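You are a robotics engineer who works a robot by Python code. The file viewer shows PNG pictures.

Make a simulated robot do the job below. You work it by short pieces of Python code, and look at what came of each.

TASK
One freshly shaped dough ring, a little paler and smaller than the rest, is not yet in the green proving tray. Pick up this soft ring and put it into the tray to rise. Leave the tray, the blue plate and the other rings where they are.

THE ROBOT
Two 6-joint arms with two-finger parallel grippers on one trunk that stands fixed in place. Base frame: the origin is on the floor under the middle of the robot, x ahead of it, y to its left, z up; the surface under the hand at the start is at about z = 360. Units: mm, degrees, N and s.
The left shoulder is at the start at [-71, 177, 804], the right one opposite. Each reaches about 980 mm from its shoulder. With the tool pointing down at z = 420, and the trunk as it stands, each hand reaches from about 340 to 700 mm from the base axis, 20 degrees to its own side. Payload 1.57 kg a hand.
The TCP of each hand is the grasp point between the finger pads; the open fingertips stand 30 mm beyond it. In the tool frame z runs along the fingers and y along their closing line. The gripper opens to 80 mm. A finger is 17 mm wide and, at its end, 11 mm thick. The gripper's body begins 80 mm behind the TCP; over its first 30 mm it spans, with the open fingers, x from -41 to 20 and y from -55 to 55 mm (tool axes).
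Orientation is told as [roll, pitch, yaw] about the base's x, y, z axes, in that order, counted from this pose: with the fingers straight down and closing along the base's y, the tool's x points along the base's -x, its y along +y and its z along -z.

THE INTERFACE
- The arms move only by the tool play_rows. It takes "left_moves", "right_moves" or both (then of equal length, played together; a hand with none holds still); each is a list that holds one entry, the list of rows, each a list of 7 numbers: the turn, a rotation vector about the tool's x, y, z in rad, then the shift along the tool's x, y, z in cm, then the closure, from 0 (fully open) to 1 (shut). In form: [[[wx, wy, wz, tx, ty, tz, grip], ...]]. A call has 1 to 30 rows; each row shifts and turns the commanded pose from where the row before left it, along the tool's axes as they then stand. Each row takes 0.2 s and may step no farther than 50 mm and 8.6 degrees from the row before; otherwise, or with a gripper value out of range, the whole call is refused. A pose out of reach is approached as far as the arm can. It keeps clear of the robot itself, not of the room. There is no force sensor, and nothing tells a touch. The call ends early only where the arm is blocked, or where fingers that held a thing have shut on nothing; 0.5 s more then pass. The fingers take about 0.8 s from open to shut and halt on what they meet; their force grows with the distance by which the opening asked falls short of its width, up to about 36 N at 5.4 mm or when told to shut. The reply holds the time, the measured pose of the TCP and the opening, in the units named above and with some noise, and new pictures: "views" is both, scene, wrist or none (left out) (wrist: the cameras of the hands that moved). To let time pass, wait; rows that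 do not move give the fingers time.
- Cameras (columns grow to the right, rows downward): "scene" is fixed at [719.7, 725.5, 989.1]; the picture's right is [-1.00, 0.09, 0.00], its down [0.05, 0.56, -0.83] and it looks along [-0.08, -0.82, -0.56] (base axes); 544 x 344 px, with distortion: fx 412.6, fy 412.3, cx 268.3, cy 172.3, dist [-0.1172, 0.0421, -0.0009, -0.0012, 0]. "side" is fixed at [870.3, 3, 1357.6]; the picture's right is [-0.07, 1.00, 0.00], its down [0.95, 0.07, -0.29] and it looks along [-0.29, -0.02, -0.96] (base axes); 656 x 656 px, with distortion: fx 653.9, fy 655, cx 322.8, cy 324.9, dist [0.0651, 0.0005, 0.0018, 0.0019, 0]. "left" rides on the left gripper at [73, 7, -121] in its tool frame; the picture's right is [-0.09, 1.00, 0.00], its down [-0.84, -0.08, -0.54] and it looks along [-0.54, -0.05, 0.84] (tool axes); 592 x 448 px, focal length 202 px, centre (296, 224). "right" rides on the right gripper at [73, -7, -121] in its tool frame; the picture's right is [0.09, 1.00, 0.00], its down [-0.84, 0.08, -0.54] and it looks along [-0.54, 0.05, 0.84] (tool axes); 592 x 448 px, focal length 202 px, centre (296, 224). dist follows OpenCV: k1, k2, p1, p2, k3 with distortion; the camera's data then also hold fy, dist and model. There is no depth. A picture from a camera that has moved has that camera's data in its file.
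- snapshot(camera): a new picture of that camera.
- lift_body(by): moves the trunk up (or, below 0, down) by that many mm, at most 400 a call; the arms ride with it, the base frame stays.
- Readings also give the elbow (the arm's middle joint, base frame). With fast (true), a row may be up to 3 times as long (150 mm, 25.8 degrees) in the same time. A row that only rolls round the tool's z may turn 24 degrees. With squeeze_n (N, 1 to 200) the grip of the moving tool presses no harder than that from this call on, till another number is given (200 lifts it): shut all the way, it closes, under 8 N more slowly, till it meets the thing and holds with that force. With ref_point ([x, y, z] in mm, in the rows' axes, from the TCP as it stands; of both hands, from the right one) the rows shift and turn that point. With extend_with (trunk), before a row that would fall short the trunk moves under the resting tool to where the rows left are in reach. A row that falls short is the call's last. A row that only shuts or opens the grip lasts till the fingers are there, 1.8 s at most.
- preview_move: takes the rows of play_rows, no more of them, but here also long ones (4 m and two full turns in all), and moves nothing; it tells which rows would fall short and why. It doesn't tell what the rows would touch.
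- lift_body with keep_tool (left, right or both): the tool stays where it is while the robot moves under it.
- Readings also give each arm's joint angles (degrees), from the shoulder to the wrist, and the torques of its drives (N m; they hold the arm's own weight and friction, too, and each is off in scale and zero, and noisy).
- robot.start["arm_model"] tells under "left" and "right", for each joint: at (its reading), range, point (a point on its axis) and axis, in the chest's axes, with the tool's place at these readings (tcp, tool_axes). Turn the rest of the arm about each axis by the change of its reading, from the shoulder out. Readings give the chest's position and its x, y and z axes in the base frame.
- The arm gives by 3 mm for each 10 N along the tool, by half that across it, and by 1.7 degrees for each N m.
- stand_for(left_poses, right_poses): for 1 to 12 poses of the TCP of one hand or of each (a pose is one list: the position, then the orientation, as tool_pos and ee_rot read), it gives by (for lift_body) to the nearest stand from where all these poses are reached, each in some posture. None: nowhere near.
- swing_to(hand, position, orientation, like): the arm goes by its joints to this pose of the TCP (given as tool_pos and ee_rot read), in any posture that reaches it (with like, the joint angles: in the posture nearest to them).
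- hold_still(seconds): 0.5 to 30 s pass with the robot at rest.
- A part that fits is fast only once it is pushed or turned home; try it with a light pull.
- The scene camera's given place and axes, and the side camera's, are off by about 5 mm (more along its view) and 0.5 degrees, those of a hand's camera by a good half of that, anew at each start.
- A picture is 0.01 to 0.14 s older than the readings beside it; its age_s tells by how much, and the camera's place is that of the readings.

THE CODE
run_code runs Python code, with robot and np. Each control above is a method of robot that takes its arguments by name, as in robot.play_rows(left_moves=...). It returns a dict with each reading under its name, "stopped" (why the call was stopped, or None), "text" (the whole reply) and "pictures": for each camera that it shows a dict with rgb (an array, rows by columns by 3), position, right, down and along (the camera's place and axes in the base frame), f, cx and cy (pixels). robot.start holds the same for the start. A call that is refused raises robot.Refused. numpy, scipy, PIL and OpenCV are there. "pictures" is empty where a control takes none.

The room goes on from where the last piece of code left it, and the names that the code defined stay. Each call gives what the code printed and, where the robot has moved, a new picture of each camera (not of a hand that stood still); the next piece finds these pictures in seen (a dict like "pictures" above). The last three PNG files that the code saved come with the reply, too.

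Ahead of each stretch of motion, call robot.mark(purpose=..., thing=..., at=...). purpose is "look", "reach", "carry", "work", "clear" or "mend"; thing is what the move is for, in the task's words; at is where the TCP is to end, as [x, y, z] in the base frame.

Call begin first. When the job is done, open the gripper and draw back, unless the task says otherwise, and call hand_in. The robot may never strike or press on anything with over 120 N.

Request:
begin()

```text
The code runs in /workdir/runs/start0.
time_s: 0.0
left_tool_pos: [537.4, 220.9, 634.7]
left_ee_rot: [0.0, 0.1, 0.0]
left_finger_gap: 80.1
left_joint angles: [4.4, 32.4, 0.0, 109.2, 1.0, 77.2, -4.5]
left_joint torques: [-0.64, -14.05, 0.15, -6.21, 0.21, 0.01, 0.06]
left_elbow: [173.1, 191.9, 1044.9]
right_tool_pos: [523.8, -245.7, 662.6]
right_ee_rot: [-0.1, 0.1, 0.0]
right_finger_gap: 79.8
right_joint angles: [7.1, 28.6, 0.0, 106.9, 1.6, 77.2, -7.3]
right_joint torques: [-1.9, -16.55, -0.3, -11.13, 0.02, 0.21, -0.26]
right_elbow: [155.2, -198.6, 1063.6]
trunk travel left (down, up): [-88.0, 240.0]
chest position: [-99.8, -0.9, 810.8]
chest axes: [[0.975, -0.0002, -0.2224], [0.0002, 1.0, 0.0], [0.2224, 0.0, 0.975]]
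at 0 s; pictures: scene, right, left, side
```

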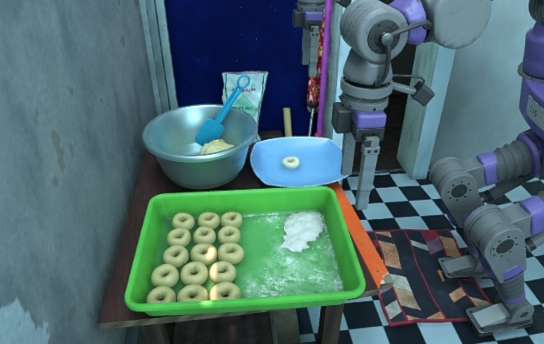

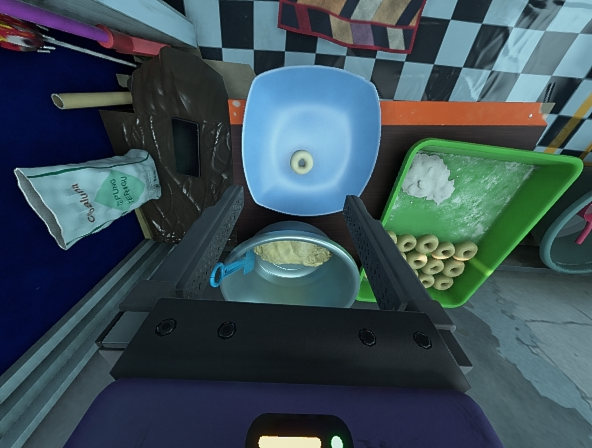

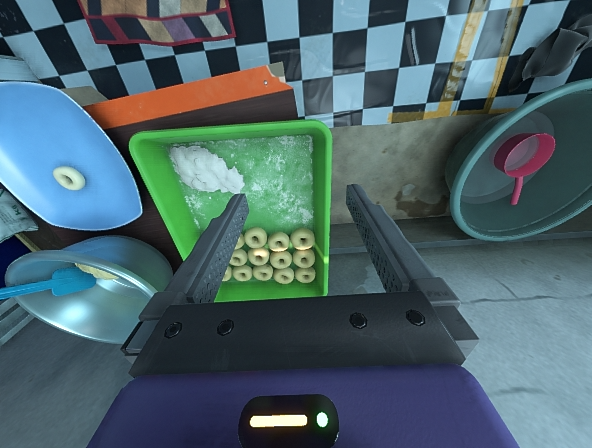

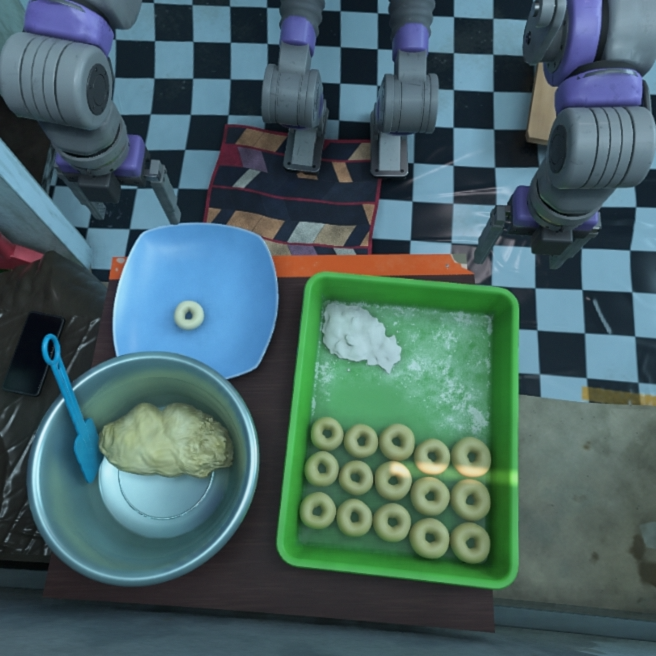

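```python
import cv2, json
from PIL import Image
st=robot.start
print(st.keys())
P=st['pictures']
for k,v in P.items():
    print(k,{a:(b if a!='rgb' else b.shape) for a,b in v.items()})
print(st['arm_model'])
def crop(p,x0,y0,x1,y1,s,name):
    im=Image.fromarray(p['rgb'][y0:y1,x0:x1]).resize(((x1-x0)*s,(y1-y0)*s),Image.BICUBIC); im.save(name)
crop(P['side'],148,275,228,355,10,'a.png')
crop(P['right'],262,122,342,202,10,'b.png')
crop(P['scene'],250,123,330,203,10,'c.png')
```

```text
dict_keys(['stopped', 'text', 'time_s', 'left_tool_pos', 'left_ee_rot', 'left_finger_gap', 'left_joint angles', 'left_joint torques', 'left_elbow', 'right_tool_pos', 'right_ee_rot', 'right_finger_gap', 'right_joint angles', 'right_joint torques', 'right_elbow', 'trunk travel left (down, up)', 'chest position', 'chest axes', 'pictures', 'arm_model'])
scene {'position': array([719.7, 725.5, 989.1]), 'right': array([-0.9956,  0.0934,  0.    ]), 'down': array([ 0.0523,  0.558 , -0.8282]), 'along': array([-0.0773, -0.8246, -0.5605]), 'f': 412.6, 'cx': 268.3, 'cy': 172.3, 'fy': 412.3, 'dist': array([-0.1172,  0.0421, -0.0009, -0.0012,  0.    ]), 'model': 'radial', 'age_s': 0.031, 'rgb': (344, 544, 3)}
right {'position': array([ 451.4, -253.6,  784.4]), 'right': array([-0.0921,  0.9958,  0.    ]), 'down': array([0.8365, 0.0774, 0.5426]), 'along': array([ 0.5402,  0.0501, -0.84  ]), 'f': 202.4, 'cx': 296.0, 'cy': 224.0, 'age_s': 0.045, 'rgb': (448, 592, 3)}
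left {'position': array([464.2, 229. , 755.9]), 'right': array([9.390e-02, 9.956e-01, 9.000e-04]), 'down': array([ 0.8355, -0.0792,  0.5437]), 'along': array([ 0.5413, -0.0502, -0.8393]), 'f': 202.4, 'cx': 296.0, 'cy': 224.0, 'age_s': 0.041, 'rgb': (448, 592, 3)}
side {'position': array([ 870.3,    3. , 1357.6]), 'right': array([-0.0725,  0.9974,  0.    ]), 'down': array([ 0.9542,  0.0693, -0.2909]), 'along': array([-0.2901, -0.0211, -0.9567]), 'f': 653.9, 'cx': 322.8, 'cy': 324.9, 'fy': 655.0, 'dist': array([0.0651, 0.0005, 0.0018, 0.0019, 0.    ]), 'model': 'radial', 'age_s': 0.038, 'rgb': (656, 656, 3)}
{'left': {'at': [4.4, 32.4, 0.0, 109.21, 1.0, 77.18, -4.53], 'range': [[-129.0, 129.0], [-52.0, 84.0], [0.0, 0.0], [28.0, 167.0], [-164.0, 164.0], [-115.0, 115.0], [-172.0, 172.0]], 'point': [[30.0, 176.6, -161.9], [30.0, 176.6, 0.0], [85.0, 180.8, 86.9], [213.4, 190.7, 289.8], [511.6, 213.7, 185.5], [611.3, 221.3, 185.5], [625.8, 221.3, 122.2]], 'axis': [[0.0, 0.0, 1.0], [0.0, 0.0, 0.0], [0.0, 0.0, 0.0], [0.0, 0.0, 0.0], [-0.9971, -0.0768, 0.0], [-0.0768, 0.9969, -0.0175], [-0.2225, 0.0, 0.9749]], 'slides': [False, False, False, False, False, False, False], 'tcp': [660.3, 221.3, -29.0], 'tool_axes': [[-0.9749, 0.0002, -0.2225], [0.0002, 1.0, 0.0], [0.2225, 0.0, -0.9749]]}, 'right': {'at': [7.12, 28.59, 0.0, 106.93, 1.62, 77.25, -7.29], 'range': [[-129.0, 129.0], [-52.0, 84.0], [0.0, 0.0], [28.0, 167.0], [-164.0, 164.0], [-115.0, 115.0], [-172.0, 172.0]], 'point': [[30.0, -176.6, -161.9], [30.0, -176.6, 0.0], [78.9, -182.7, 90.4], [193.0, -196.9, 301.4], [493.7, -234.5, 209.1], [592.9, -246.9, 209.1], [607.4, -246.9, 145.8]], 'axis': [[0.0, 0.0, -1.0], [0.0, 0.0, 0.0], [0.0, 0.0, 0.0], [0.0, 0.0, 0.0], [0.9923, -0.1239, 0.0], [0.1239, 0.9919, 0.0282], [0.2225, 0.0, -0.9749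]], 'slides': [False, False, False, False, False, False, False], 'tcp': [641.9, -246.9, -5.4], 'tool_axes': [[-0.9749, 0.0002, -0.2225], [0.0002, 1.0, 0.0], [0.2225, 0.0, -0.9749]]}}
at 0 s; pictures: a.png, b.png, c.png
```

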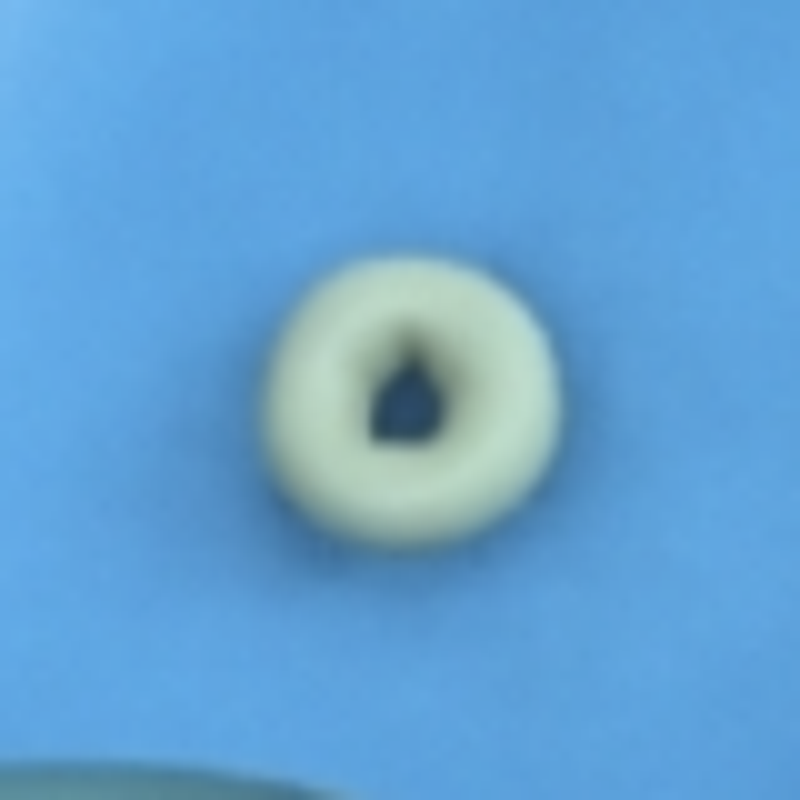

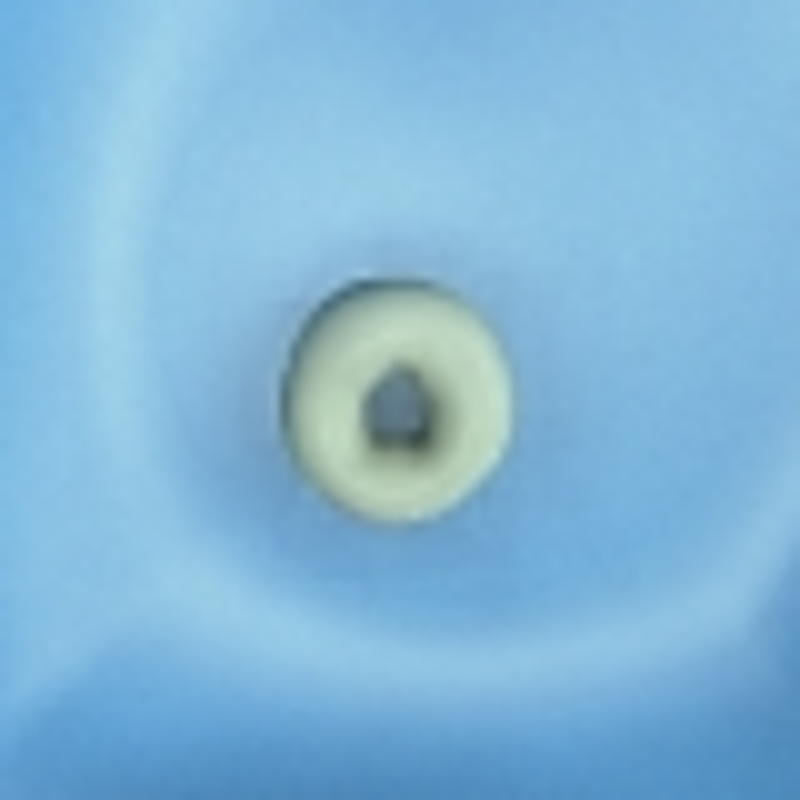

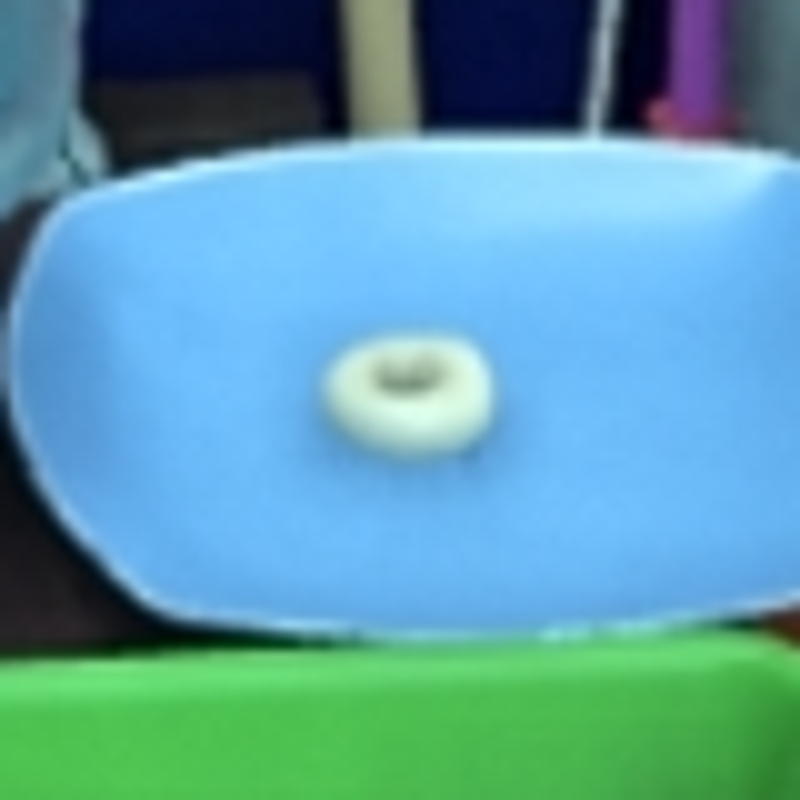

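```python
def KD(p):
    return np.array([[p['f'],0,p['cx']],[0,p.get('fy',p['f']),p['cy']],[0,0,1.]]), np.array(p.get('dist',np.zeros(5)),float)
def ray(p,u,v):
    K,D=KD(p)
    x,y=cv2.undistortPoints(np.array([[[u,v]]],float),K,D)[0,0]
    d=x*p['right']+y*p['down']+p['along']; return np.array(p['position']),d/np.linalg.norm(d)
def onz(p,u,v,z):
    o,d=ray(p,u,v); return o+d*(z-o[2])/d[2]
def proj(p,X):
    K,D=KD(p); X=np.atleast_2d(X)-p['position']
    c=np.stack([X@p['right'],X@p['down'],X@p['along']],1)
    return cv2.projectPoints(c,np.zeros(3),np.zeros(3),K,D)[0][:,0]
def tri(obs):
    A=np.zeros((3,3));b=np.zeros(3);rs=[]
    for p,u,v in obs:
        o,d=ray(p,u,v);M=np.eye(3)-np.outer(d,d);A+=M;b+=M@o;rs.append((o,M))
    X=np.linalg.solve(A,b); return X.round(1),[round(float(np.linalg.norm(M@(X-o))),1) for o,M in rs]
def ringfit(p,u,v,r):
    im=p['rgb'].astype(float); s=im[v-r:v+r,u-r:u+r]
    m=((s[...,0]-s[...,2])>-30).astype(np.uint8)
    cs,_=cv2.findContours(m,cv2.RETR_EXTERNAL,cv2.CHAIN_APPROX_NONE)
    c=max(cs,key=cv2.contourArea)[:,0]+[u-r,v-r]
    return cv2.fitEllipse(c.astype(np.float32)),c
obs=[]
for k,u,v,r in [('side',189,315,22),('right',302,162,20),('scene',291,162,14),('left',69,178,24)]:
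    e,c=ringfit(P[k],u,v,r);print(k,e);obs.append((P[k],*e[0]))
print(tri(obs)); print(tri([obs[1],obs[3]])); print(tri([obs[0],obs[2]]))
X=tri(obs)[0]
for k,u,v,r in [('side',189,315,22),('right',302,162,20)]:
    e,c=ringfit(P[k],u,v,r); q=np.array([onz(P[k],*a,X[2]) for a in c]); print(k,q.min(0),q.max(0),np.ptp(q,axis=0))
crop(P['side'],265,260,535,600,3,'a.png')
crop(P['left'],120,110,350,310,4,'b.png')
crop(P['scene'],115,90,395,330,4,'c.png')
```

```text
side ((188.26223754882812, 314.61114501953125), (25.305557250976562, 26.611812591552734), 68.39338684082031)
right ((301.3216857910156, 161.9298095703125), (20.764272689819336, 22.089731216430664), 21.780149459838867)
scene ((290.6901550292969, 161.4447784423828), (7.520638942718506, 14.22515869140625), 92.55613708496094)
left ((68.09890747070312, 177.77879333496094), (17.205625534057617, 29.363924026489258), 119.1764144897461)
(array([ 566.4, -233. ,  369.2]), [2.5, 1.5, 1.1, 4.1])
(array([ 564.4, -232. ,  371. ]), [2.4, 2.4])
(array([ 568.2, -232.7,  370.1]), [1.0, 1.0])
side [ 547.64105318 -253.74701865  369.2       ] [ 589.79968841 -211.01934003  369.2       ] [4.21586352e+01 4.27276786e+01 2.27373675e-13]
right [ 545.5516108  -253.17892392  369.2       ] [ 590.8553451  -209.67814798  369.2       ] [45.3037343  43.50077594  0.        ]
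at 0 s; pictures: a.png, b.png, c.png
```

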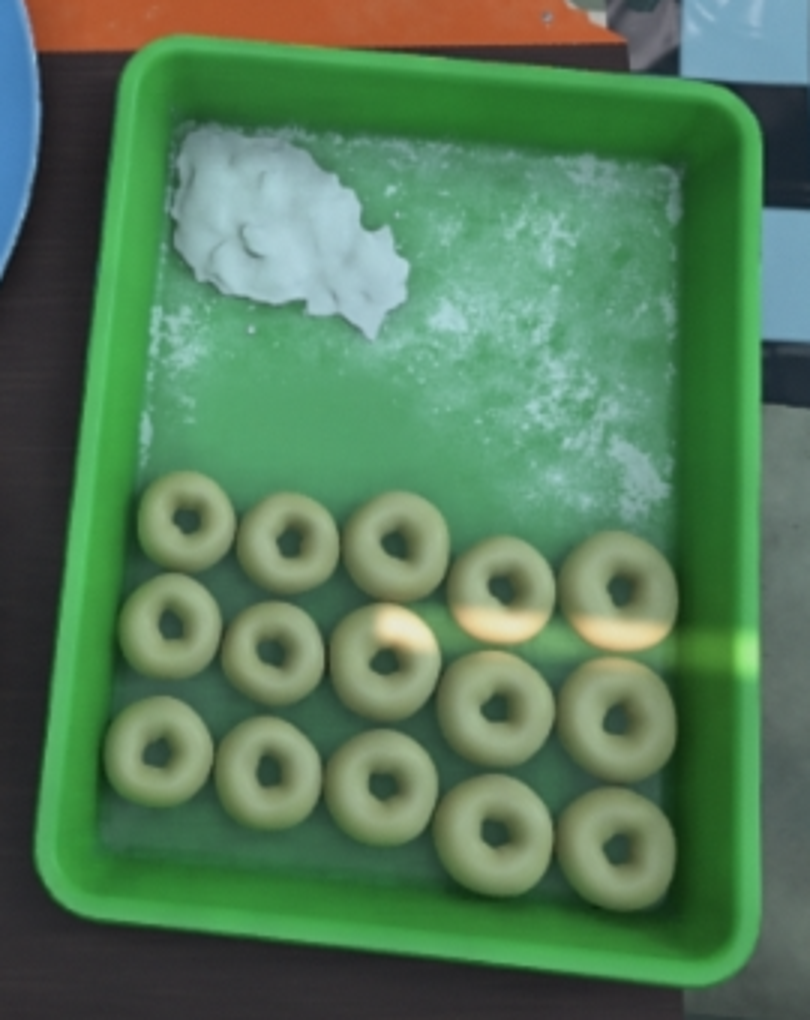

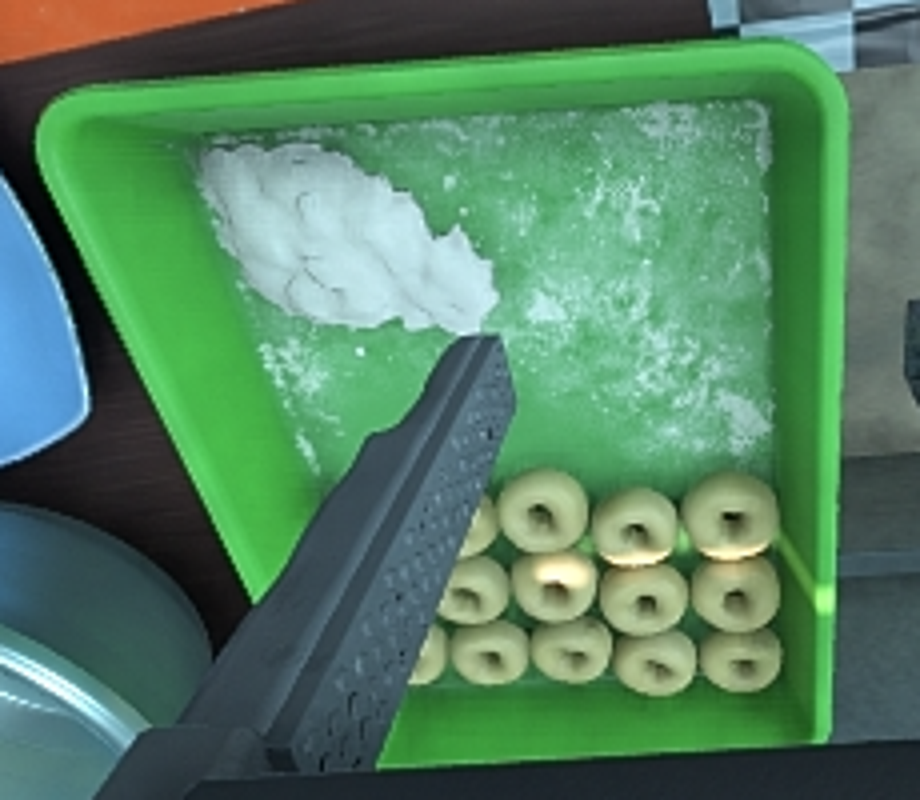

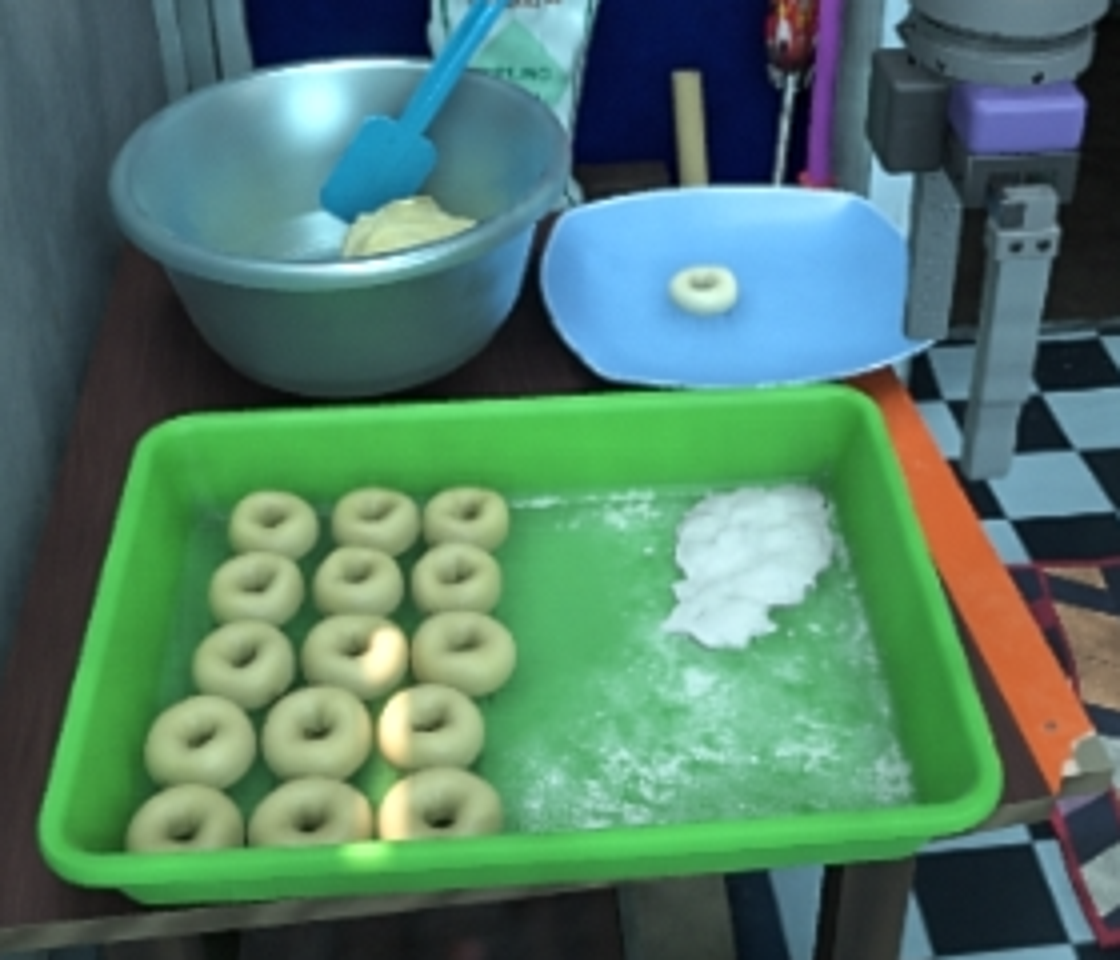

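```python
S=lambda u,v:(P['side'],265+(u+.5)/3-.5,260+(v+.5)/3-.5)
L=lambda u,v:(P['left'],120+(u+.5)/4-.5,110+(v+.5)/4-.5)
C=lambda u,v:(P['scene'],115+(u+.5)/4-.5,90+(v+.5)/4-.5)
print('dot',tri([S(251,329),L(360,351)]))
print('blob',tri([S(446,318),L(543,307),C(697,682)]), tri([S(446,318),L(543,307)]))
print('flour tip',tri([S(388,225),L(459,226),C(775,627)]))
print('dot2',tri([S(391,190),L(449,181)]))
print('ring3',tri([S(397,545),L(542,511),C(463,654)]))
print('ring4',tri([S(502,589),L(635,527),C(431,727)]))
print('corner rim',tri([S(140,52),L(55,100),C(868,395)]),tri([S(745,97),L(828,55),C(990,810)]))
print('screw',tri([S(547,17),(P['left'],266,82),C(1050,725)]))
for n,a in dict(r1=S(186,520),r2=S(288,541),r3=S(397,545),r4=S(502,589),r5=S(620,590)).items(): print(n,onz(*a,372).round())
for n,a in dict(tip=S(372,338),f1=S(300,305),f2=S(200,280),c1=S(172,122),c2=S(683,163),e1=S(140,460),e2=S(673,500),t=S(300,420),t2=S(410,425)).items(): print(n,onz(*a,362).round())
# bowl rim: fit circle
from scipy.optimize import least_squares
bs=[(P['side'],*q) for q in [(143,351),(259,460),(28,470),(135,586),(225,380),(62,385)]]
bc=[C(*q) for q in [(108,190),(350,58),(572,160),(200,85),(500,85)]]
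def f(x): return [np.linalg.norm(onz(*a,x[2])[:2]-x[:2])-x[3] for a in bs+bc]
r=least_squares(f,[800,-260,480,150]);print(r.x,r.fun)
ps=[(P['side'],*q) for q in [(146,230),(200,223),(262,237),(278,295),(256,368),(113,320)]]
print([onz(*a,400).round() for a in ps])
print('plate corners',tri([(P['side'],256,368),(P['right'],362,197),(P['left'],141,214)]))
crop(P['right'],220,50,400,330,4,'b.png')
crop(P['side'],20,200,300,480,4,'a.png')
crop(P['left'],0,70,160,250,6,'c.png')
```

```text
dot (array([636. ,  25.7, 356.5]), [0.5, 0.5])
blob (array([621.2, 127.6, 356.7]), [1.7, 1.8, 1.7]) (array([621.8, 127.9, 352. ]), [0.1, 0.1])
flour tip (array([574.3,  95.4, 360.3]), [1.6, 2.3, 1.9])
dot2 (array([553.5,  96. , 352.1]), [0.4, 0.4])
ring3 (array([742.4, 105.1, 368.2]), [0.9, 0.4, 1.2])
ring4 (array([759.3, 157.6, 369.8]), [1.7, 1.4, 1.7])
corner rim (array([499. , -41.1, 405.3]), [5.9, 5.4, 6.3]) (array([509.2, 269.5, 411.5]), [1.9, 3.3, 1.6])
screw (array([447. , 178.8, 357.8]), [4.1, 4.3, 2.9])
r1 [739.  -1. 372.]
r2 [746.  50. 372.]
r3 [744. 104. 372.]
r4 [761. 157. 372.]
r5 [757. 214. 372.]
tip [638.  89. 362.]
f1 [623.  51. 362.]
f2 [613.  -2. 362.]
c1 [527. -23. 362.]
c2 [531. 249. 362.]
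e1 [710. -26. 362.]
e2 [709. 243. 362.]
t [683.  54. 362.]
t2 [682. 110. 362.]
[ 808.99024478 -236.33145105  485.25580072  149.49082752] [ 0.5207363   1.25406097 -3.28429022 -2.31033072 -0.80458792  5.90201298
 -1.14913088 -0.29679772  1.9475617   5.59848769 -7.37772219]
[array([ 443., -311.,  400.]), array([ 424., -227.,  400.]), array([ 441., -125.,  400.]), array([537., -91., 400.]), array([ 654., -113.,  400.]), array([ 595., -338.,  400.])]
plate corners (array([ 639.8, -106.1,  390. ]), [14.8, 18.8, 5.6])
at 0 s; pictures: b.png, a.png, c.png
```

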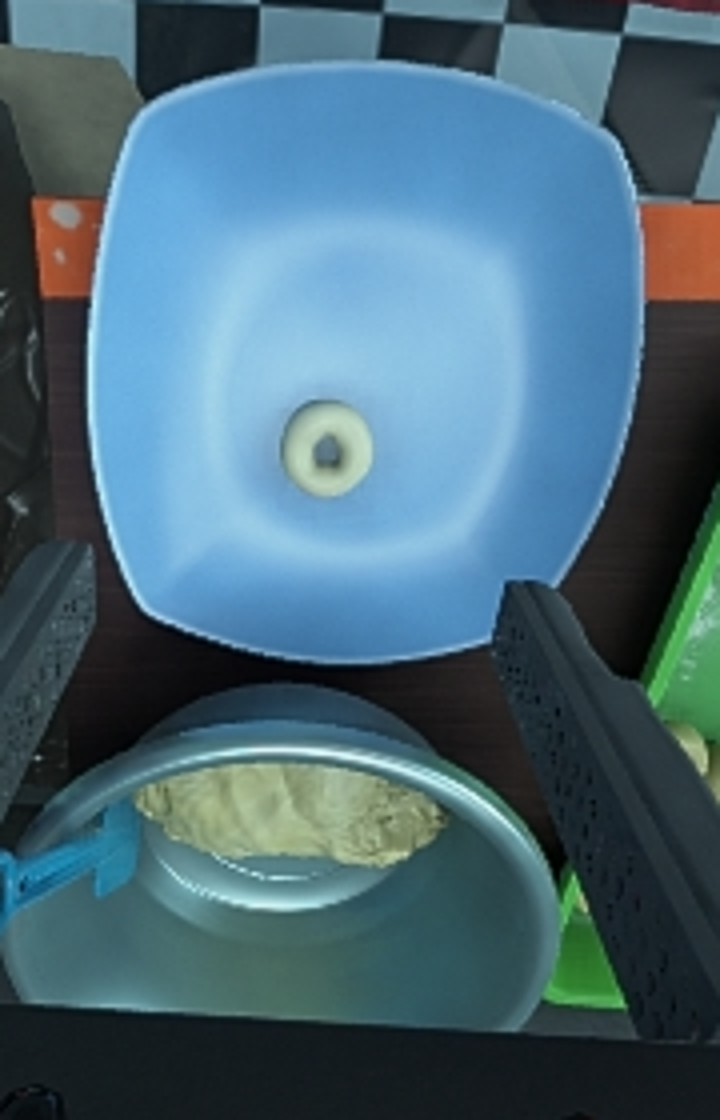

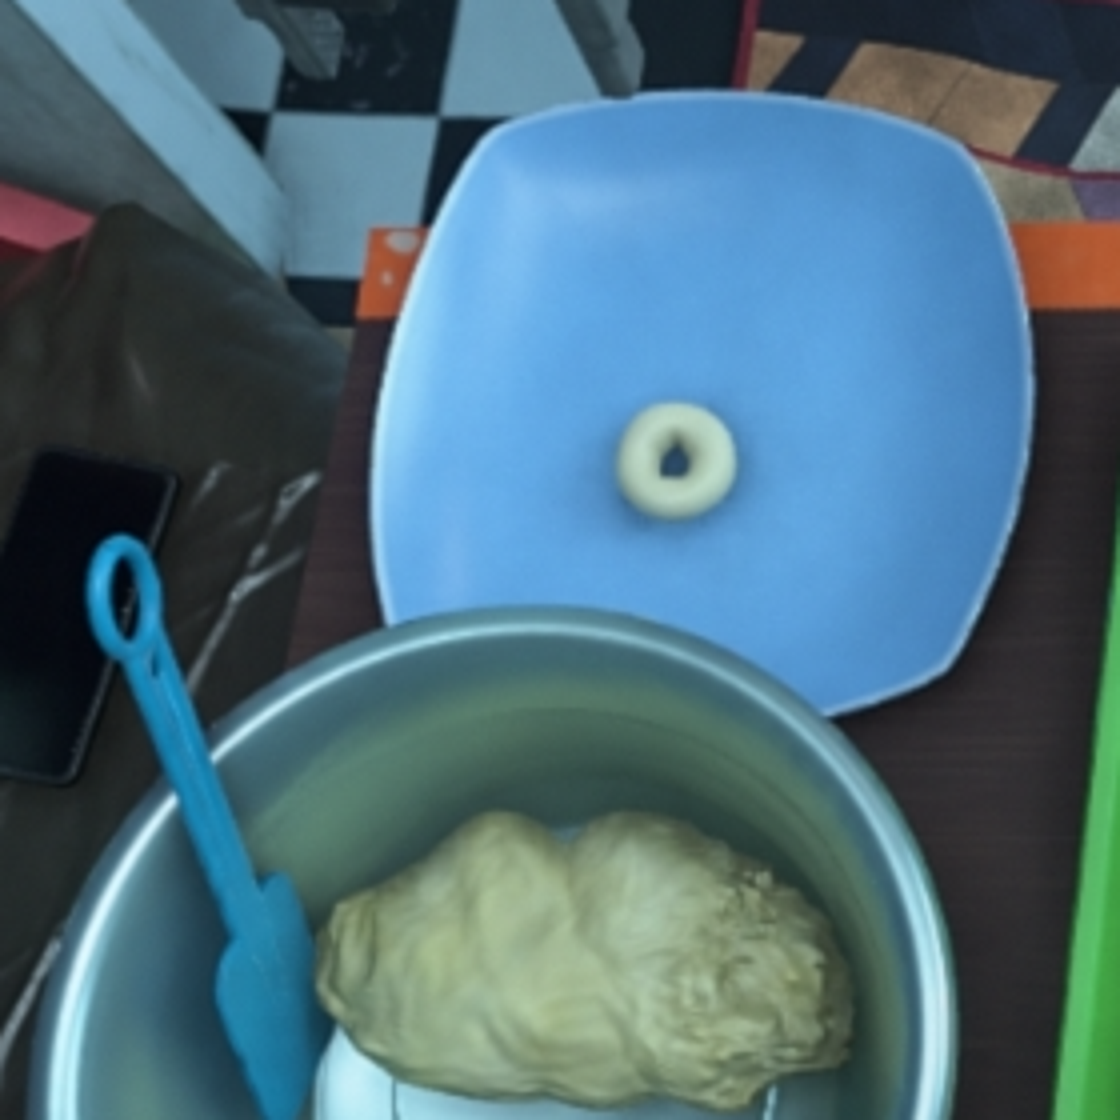

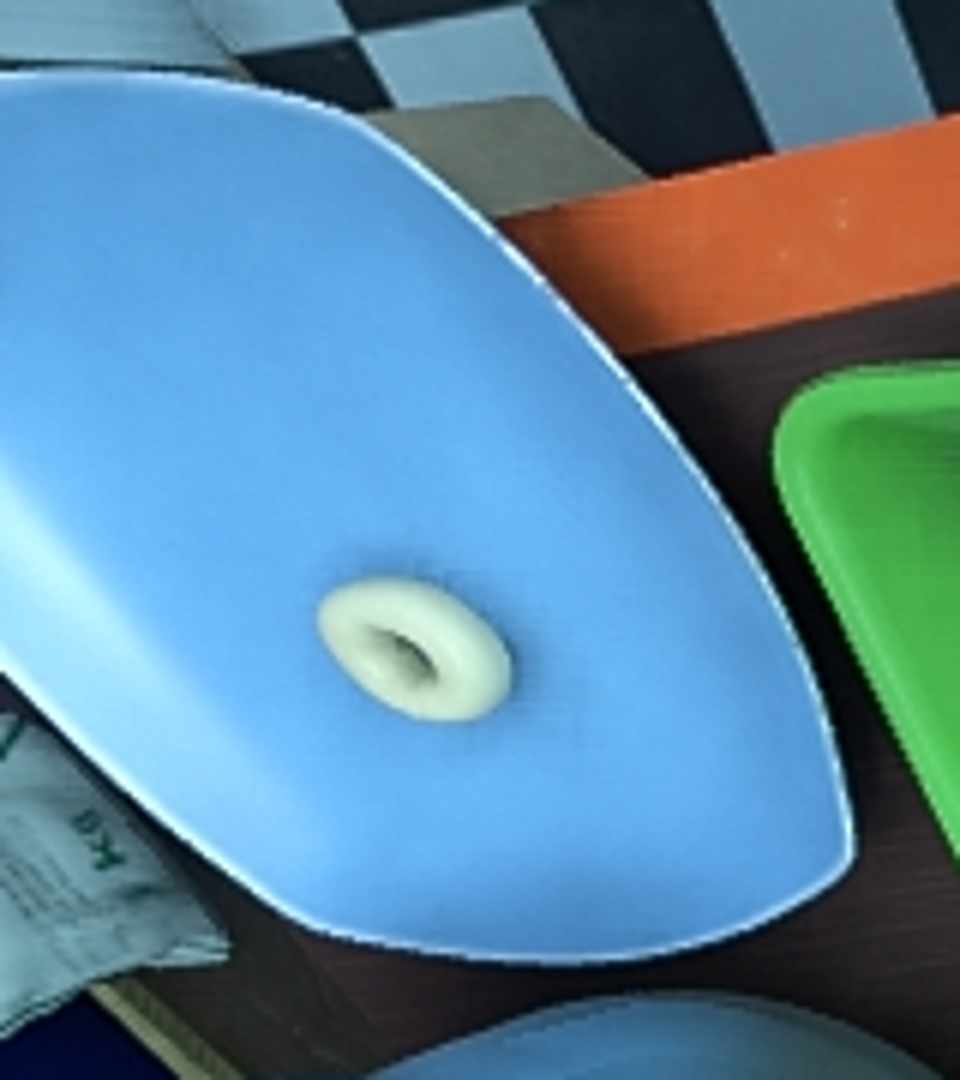

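```python
from scipy.spatial.transform import Rotation as Rot, Slerp
R0=np.diag([-1.,1,-1])
def Rof(rpy): return Rot.from_euler('xyz',rpy,degrees=True).as_matrix()@R0
def rows_from(p0,r0,pts):
    rows=[];p=np.array(p0,float);R=Rof(r0)
    for q,r,g in pts:
        Rn=Rof(r);q=np.array(q,float)
        rows.append([*Rot.from_matrix(R.T@Rn).as_rotvec(),*(R.T@(q-p)/10),g]);p=q;R=Rn
    return [[float(a) for a in r] for r in rows]
for t in [[685,45],[685,70],[685,110],[660,150],[600,160],[670,30]]:
    for h in ['right','left']:
        r=robot.stand_for(**{h+'_poses':[[567,-233,392,0,0,0],[567,-233,470,0,0,0],[*t,390,0,0,0],[*t,480,0,0,0]]})
        print(t,h,r['text'])
for t in [[685,45],[600,160]]:
    r=robot.preview_move(right_moves=[rows_from(st['right_tool_pos'],st['right_ee_rot'],[([567,-233,392],[0,0,0],0),([567,-233,470],[0,0,0],0),([*t,470],[0,0,0],0),([*t,390],[0,0,0],0)])])
    print(r['text'])
```

```text
[685, 45] right by: None
[685, 45] left by: None
[685, 70] right by: None
[685, 70] left by: None
[685, 110] right by: None
[685, 110] left by: None
[660, 150] right by: None
[660, 150] left by: None
[600, 160] right by: None
[600, 160] left by: None
[670, 30] right by: None
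[670, 30] left by: None
right hand would fall short: row 3, 4 (row 3: joint 2 at its end (1 is at the shoulder); short by 55.0 mm and 0.0 degrees; no clear posture reaches the last pose from here; with extend_with the robot looks for a place from which the rows are in reach)
right hand would fall short: row 3, 4 (row 3: the arm would meet the other arm; short by 8.0 mm and 0.0 degrees; no clear posture reaches the last pose from here; it does with the tool turned by [21.0, -21.0, 0.0] degrees about the base axes; with extend_with the robot looks for a place from which the rows are in reach)
at 0 s; pictures: scene, side
```

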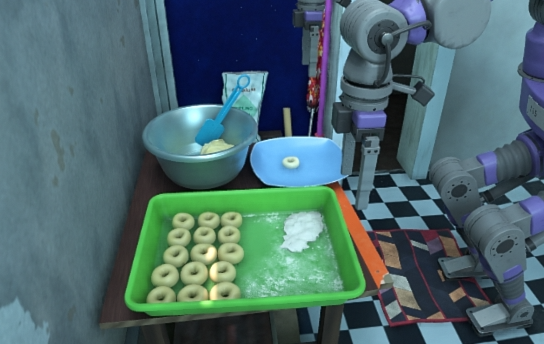

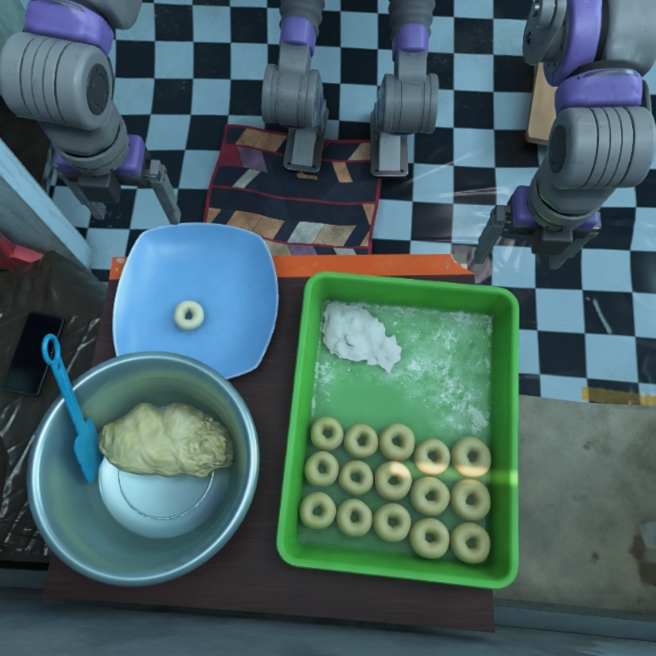

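```python
for t in [[680,45],[680,70],[670,35]]:
  for pit in [-15,-20,-25,-30]:
    for yaw in [0,15]:
        a=[0,pit,0];b=[0,pit,yaw]
        dx=-22*np.sin(np.radians(-pit))
        T=[t[0]+dx,t[1]]
        r=robot.preview_move(right_moves=[rows_from(st['right_tool_pos'],st['right_ee_rot'],[([530,-233,470],a,0),([567+dx,-233,392],a,0),([567+dx,-233,470],a,0),([*T,470],b,0),([*T,386],b,0)])])
        print(t,pit,yaw,r['text'][:140])
```

```text
[680, 45] -15 0 right hand would fall short: row 5 (row 5: joint 2 at its end (1 is at the shoulder); short by 5.0 mm and 0.0 degrees; the last pose is in r
[680, 45] -15 15 every row is in reach
[680, 45] -20 0 every row is in reach
[680, 45] -20 15 every row is in reach
[680, 45] -25 0 every row is in reach
[680, 45] -25 15 every row is in reach
[680, 45] -30 0 every row is in reach
[680, 45] -30 15 every row is in reach
[680, 70] -15 0 right hand would fall short: row 5 (row 5: joint 2 at its end (1 is at the shoulder); short by 22.0 mm and 0.0 degrees; the last pose is in 
[680, 70] -15 15 right hand would fall short: row 5 (row 5: joint 2 at its end (1 is at the shoulder); short by 15.0 mm and 0.0 degrees; the last pose is in 
[680, 70] -20 0 every row is in reach
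[680, 70] -20 15 every row is in reach
[680, 70] -25 0 every row is in reach
[680, 70] -25 15 every row is in reach
[680, 70] -30 0 every row is in reach
[680, 70] -30 15 every row is in reach
[670, 35] -15 0 every row is in reach
[670, 35] -15 15 every row is in reach
[670, 35] -20 0 every row is in reach
[670, 35] -20 15 every row is in reach
[670, 35] -25 0 every row is in reach
[670, 35] -25 15 every row is in reach
[670, 35] -30 0 every row is in reach
[670, 35] -30 15 every row is in reach
at 0 s; pictures: scene, side
```

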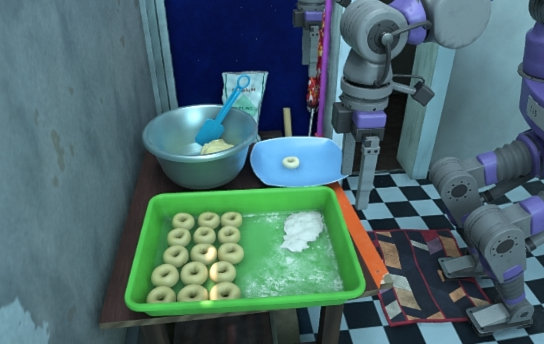

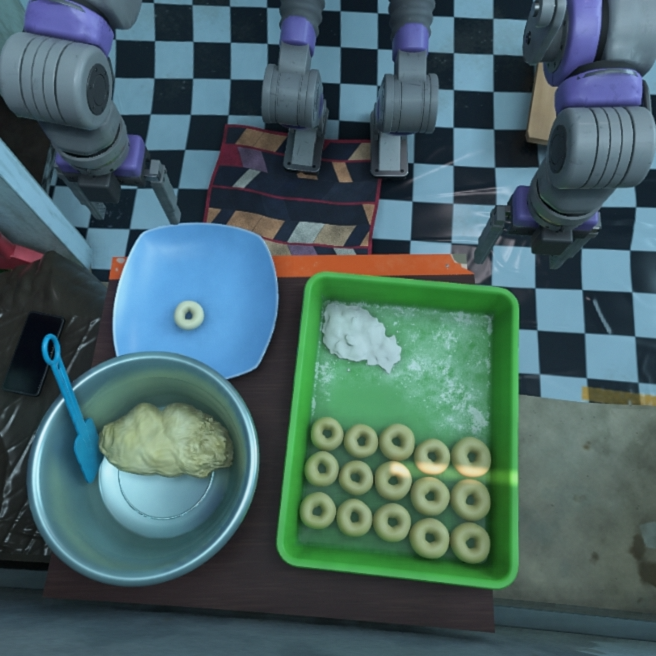

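```python
def ease(n):
    t=np.arange(1,n+1)/n; return (1-np.cos(np.pi*t))/2
ori=[0,-20,0]
p0=np.array(st['right_tool_pos']);r0=np.array(st['right_ee_rot'])
pre=np.array([540,-232.5,442.])
pts=[(p0+(pre-p0)*s, r0+(np.array(ori)-r0)*s, 0.17*s) for s in ease(9)]
robot.mark(purpose='reach',thing='fresh dough ring',at=pre.tolist())
res=robot.play_rows(right_moves=[rows_from(p0,r0,pts)],views='wrist')
print(res['text'])
```

```text
time_s: 2.2
left_tool_pos: [537.4, 220.9, 634.7]
left_ee_rot: [0.0, 0.1, 0.0]
left_finger_gap: 80.1
left_joint angles: [4.4, 32.4, 0.0, 109.2, 1.0, 77.2, -4.5]
left_joint torques: [-0.69, -14.34, 0.02, -5.82, 0.12, 0.09, 0.01]
left_elbow: [173.1, 191.9, 1044.9]
right_tool_pos: [540.8, -233.2, 440.8]
right_ee_rot: [-0.1, -20.2, 0.0]
right_finger_gap: 66.9
right_joint angles: [5.8, 50.7, 0.0, 142.4, 3.6, 57.2, -6.8]
right_joint torques: [-1.48, -18.4, 0.35, -7.09, 0.13, 0.03, -0.22]
right_elbow: [235.0, -202.9, 958.9]
right joints allow a turn about the tool's z of: [180.0, -160.0]
trunk travel left (down, up): [-88.0, 240.0]
chest position: [-99.8, -0.9, 810.8]
chest axes: [[0.9749, 0.0, -0.2224], [0.0, 1.0, 0.0], [0.2224, 0.0, 0.9749]]
at 2 s; pictures: scene, right, side
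```

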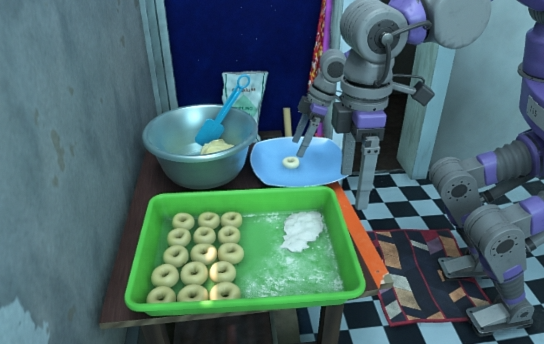

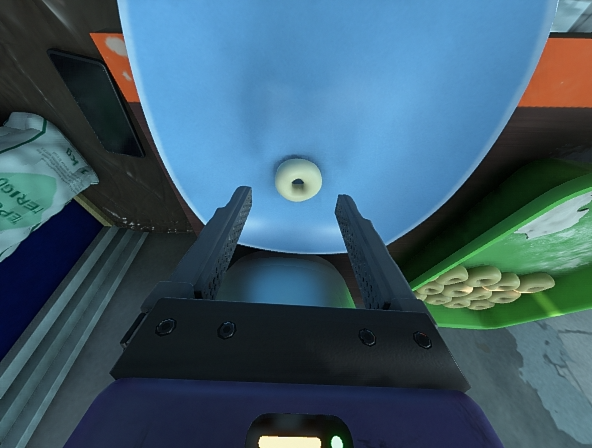

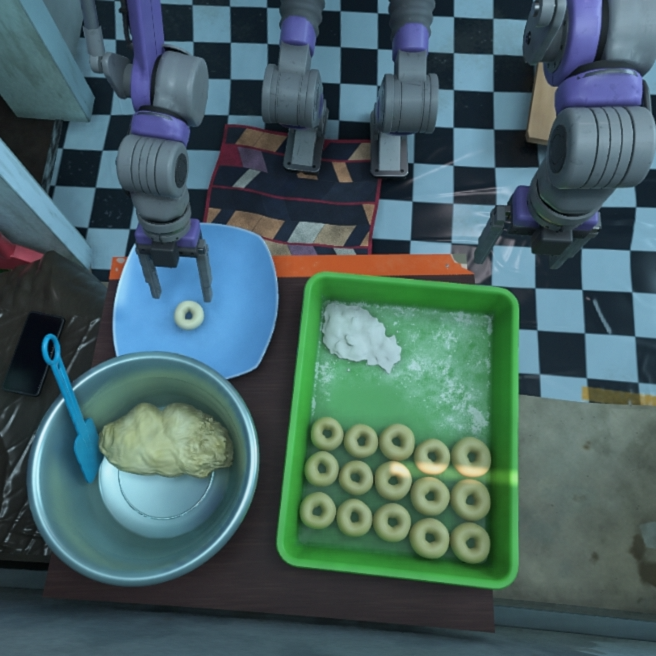

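```python
Q=dict(seen)
print({a:b for a,b in Q['right'].items() if a!='rgb'})
def tips(res):
    R=Rof(res['right_ee_rot']);p=np.array(res['right_tool_pos']);g=res['right_finger_gap']/2
    return np.array([p+R@[x,s*(g+t),30] for s in(-1,1) for x in(-8.5,8.5) for t in (0,11)])
def cropm(p,x0,y0,x1,y1,s,name,X):
    im=np.array(Image.fromarray(p['rgb'][y0:y1,x0:x1]).resize(((x1-x0)*s,(y1-y0)*s),Image.BICUBIC))
    for u,v in proj(p,X): cv2.circle(im,(int((u-x0+.5)*s),int((v-y0+.5)*s)),3,(255,0,0),-1)
    Image.fromarray(im).save(name)
XX=np.vstack([tips(res),X])
cropm(Q['right'],220,140,380,240,7,'a.png',XX)
cropm(Q['side'],135,255,235,345,10,'b.png',XX)
cropm(Q['scene'],265,115,335,180,14,'c.png',XX)
e,c=ringfit(Q['right'],298,180,32);print(e)
print(tri(obs+[(Q['right'],*e[0])]),tri([obs[1],(Q['right'],*e[0])]))
```

```text
{'position': array([ 430. , -239.6,  530.4]), 'right': array([-0.0867,  0.9956, -0.0334]), 'down': array([0.5988, 0.0789, 0.797 ]), 'along': array([ 0.7961,  0.0491, -0.6031]), 'f': 202.4, 'cx': 296.0, 'cy': 224.0, 'age_s': 0.041}
((298.6529846191406, 181.92738342285156), (35.385154724121094, 44.40834045410156), 77.01192474365234)
(array([ 566.8, -231.7,  370.9]), [2.7, 0.3, 0.6, 4.7, 2.3]) (array([ 566. , -231.3,  374.4]), [0.9, 0.9])
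at 2 s; pictures: a.png, b.png, c.png
```

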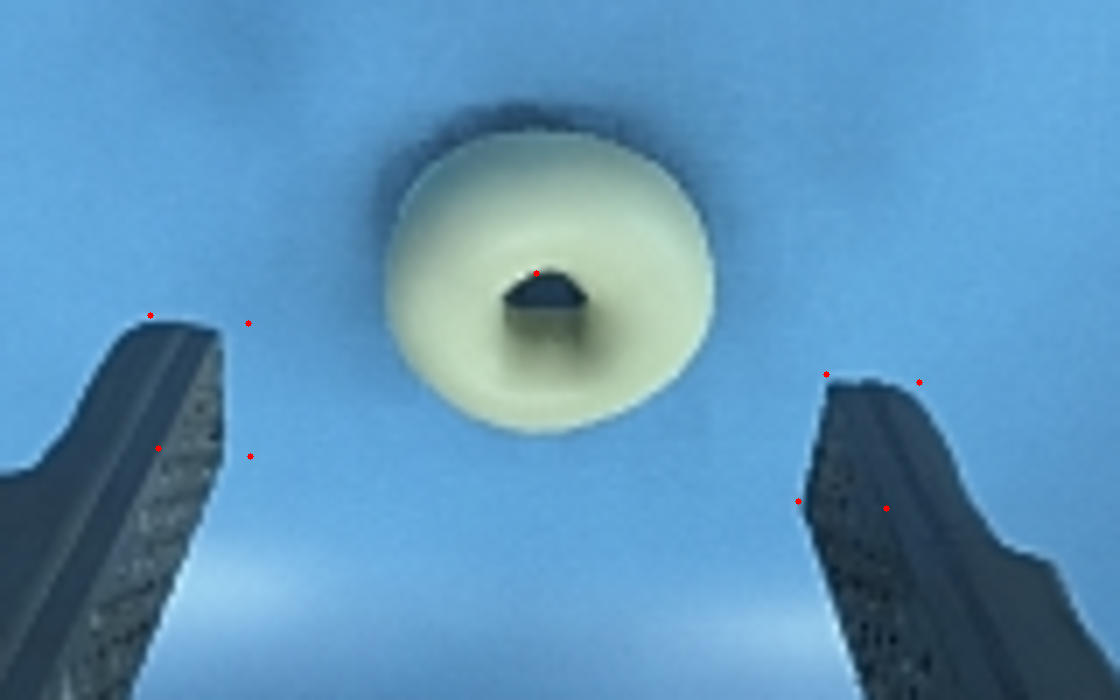

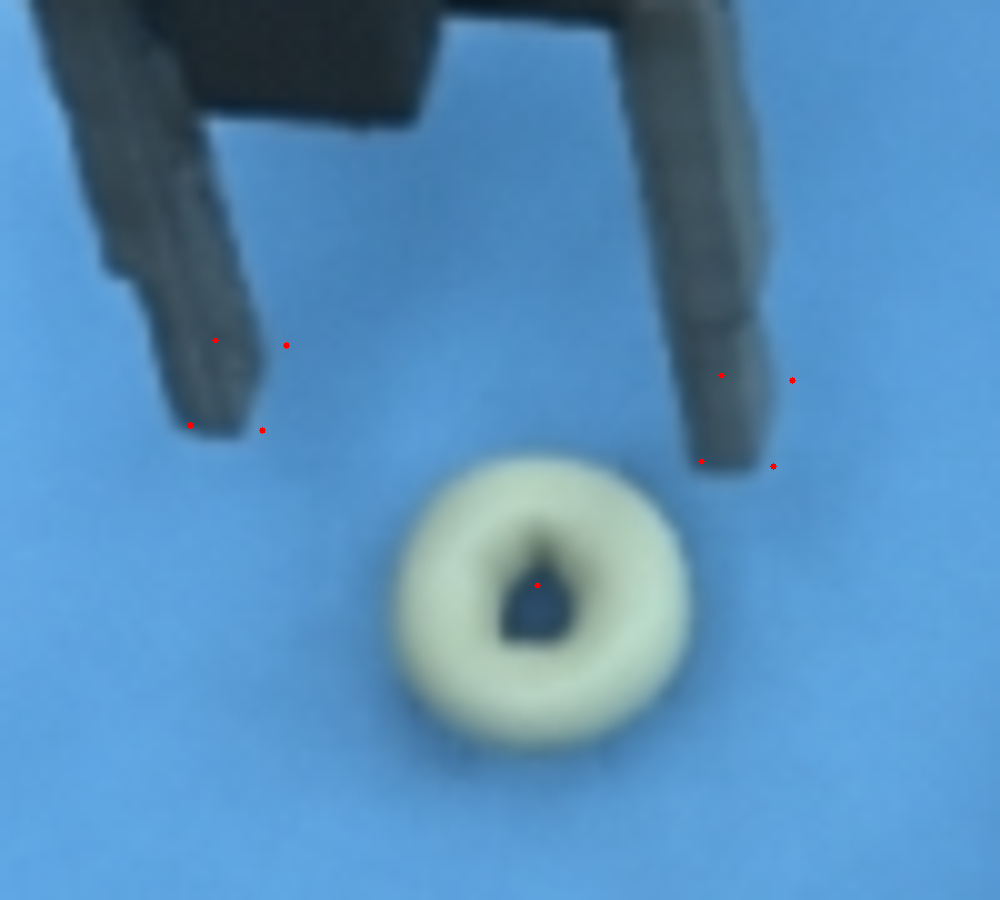

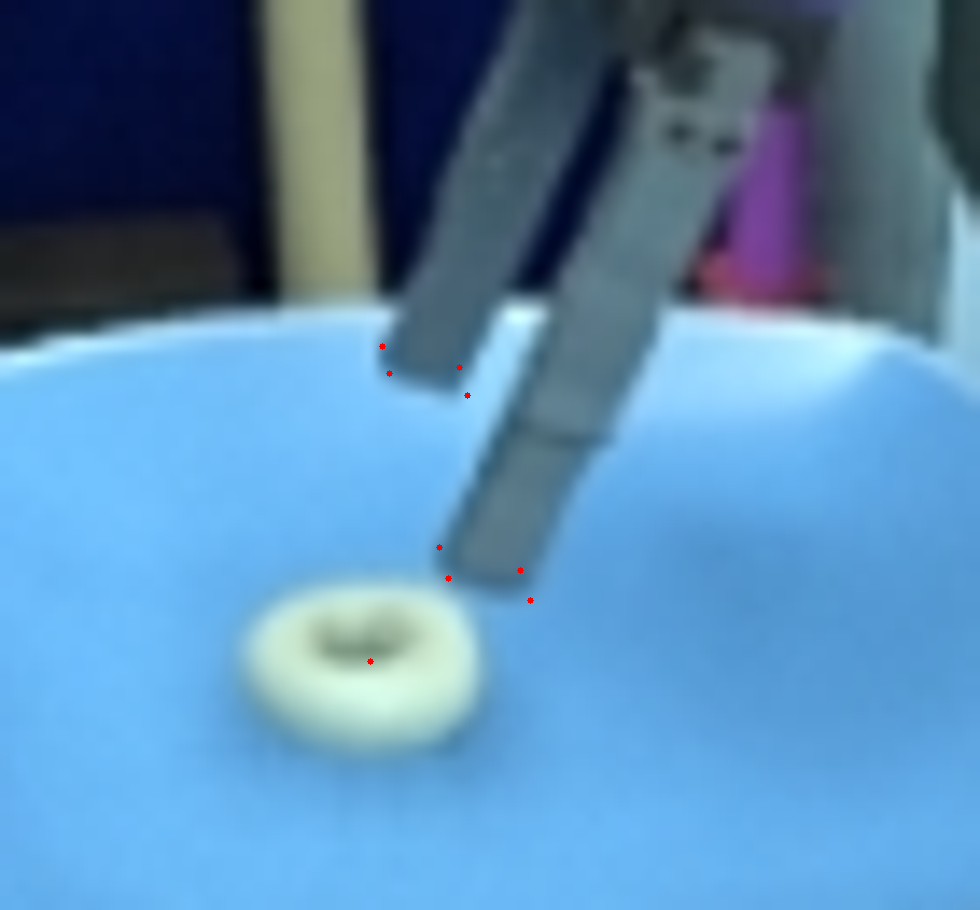

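```python
p0=np.array(res['right_tool_pos']);r0=np.array(res['right_ee_rot'])
G=np.array([559,-230.7,393.3])
pts=[(p0+(G-p0)*s, r0, 0.17) for s in ease(5)]
robot.mark(purpose='reach',thing='fresh dough ring',at=G.tolist())
res=robot.play_rows(right_moves=[rows_from(p0,r0,pts)],views='both')
print(res['text'])
Q=res['pictures'];print(Q.keys())
X=np.array([567.5,-231,369]);XX=np.vstack([tips(res),X])
cropm(Q['right'],220,150,380,260,7,'a.png',XX)
cropm(Q['scene'],260,125,330,190,14,'c.png',XX)
if 'side' in Q: cropm(Q['side'],135,255,235,345,10,'b.png',XX)
```

```text
time_s: 3.5
left_tool_pos: [537.4, 220.9, 634.7]
left_ee_rot: [0.0, 0.1, 0.0]
left_finger_gap: 80.1
left_joint angles: [4.4, 32.4, 0.0, 109.2, 1.0, 77.2, -4.5]
left_joint torques: [-0.19, -13.9, -0.03, -5.58, 0.13, 0.06, 0.11]
left_elbow: [173.1, 191.9, 1044.9]
right_tool_pos: [558.5, -230.5, 395.4]
right_ee_rot: [0.0, -20.1, 0.0]
right_finger_gap: 66.9
right_joint angles: [5.2, 59.0, 0.0, 142.2, 3.2, 57.2, -6.1]
right_joint torques: [-1.87, -18.18, -0.25, -7.07, 0.2, 0.04, -0.27]
right_elbow: [252.2, -203.3, 912.7]
right joints allow a turn about the tool's z of: [170.0, -160.0]
trunk travel left (down, up): [-88.0, 240.0]
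chest position: [-99.8, -0.9, 810.8]
chest axes: [[0.9749, 0.0, -0.2225], [0.0, 1.0, 0.0], [0.2225, 0.0, 0.9749]]
dict_keys(['scene', 'right'])
at 4 s; pictures: scene, right, side, a.png, c.png
```

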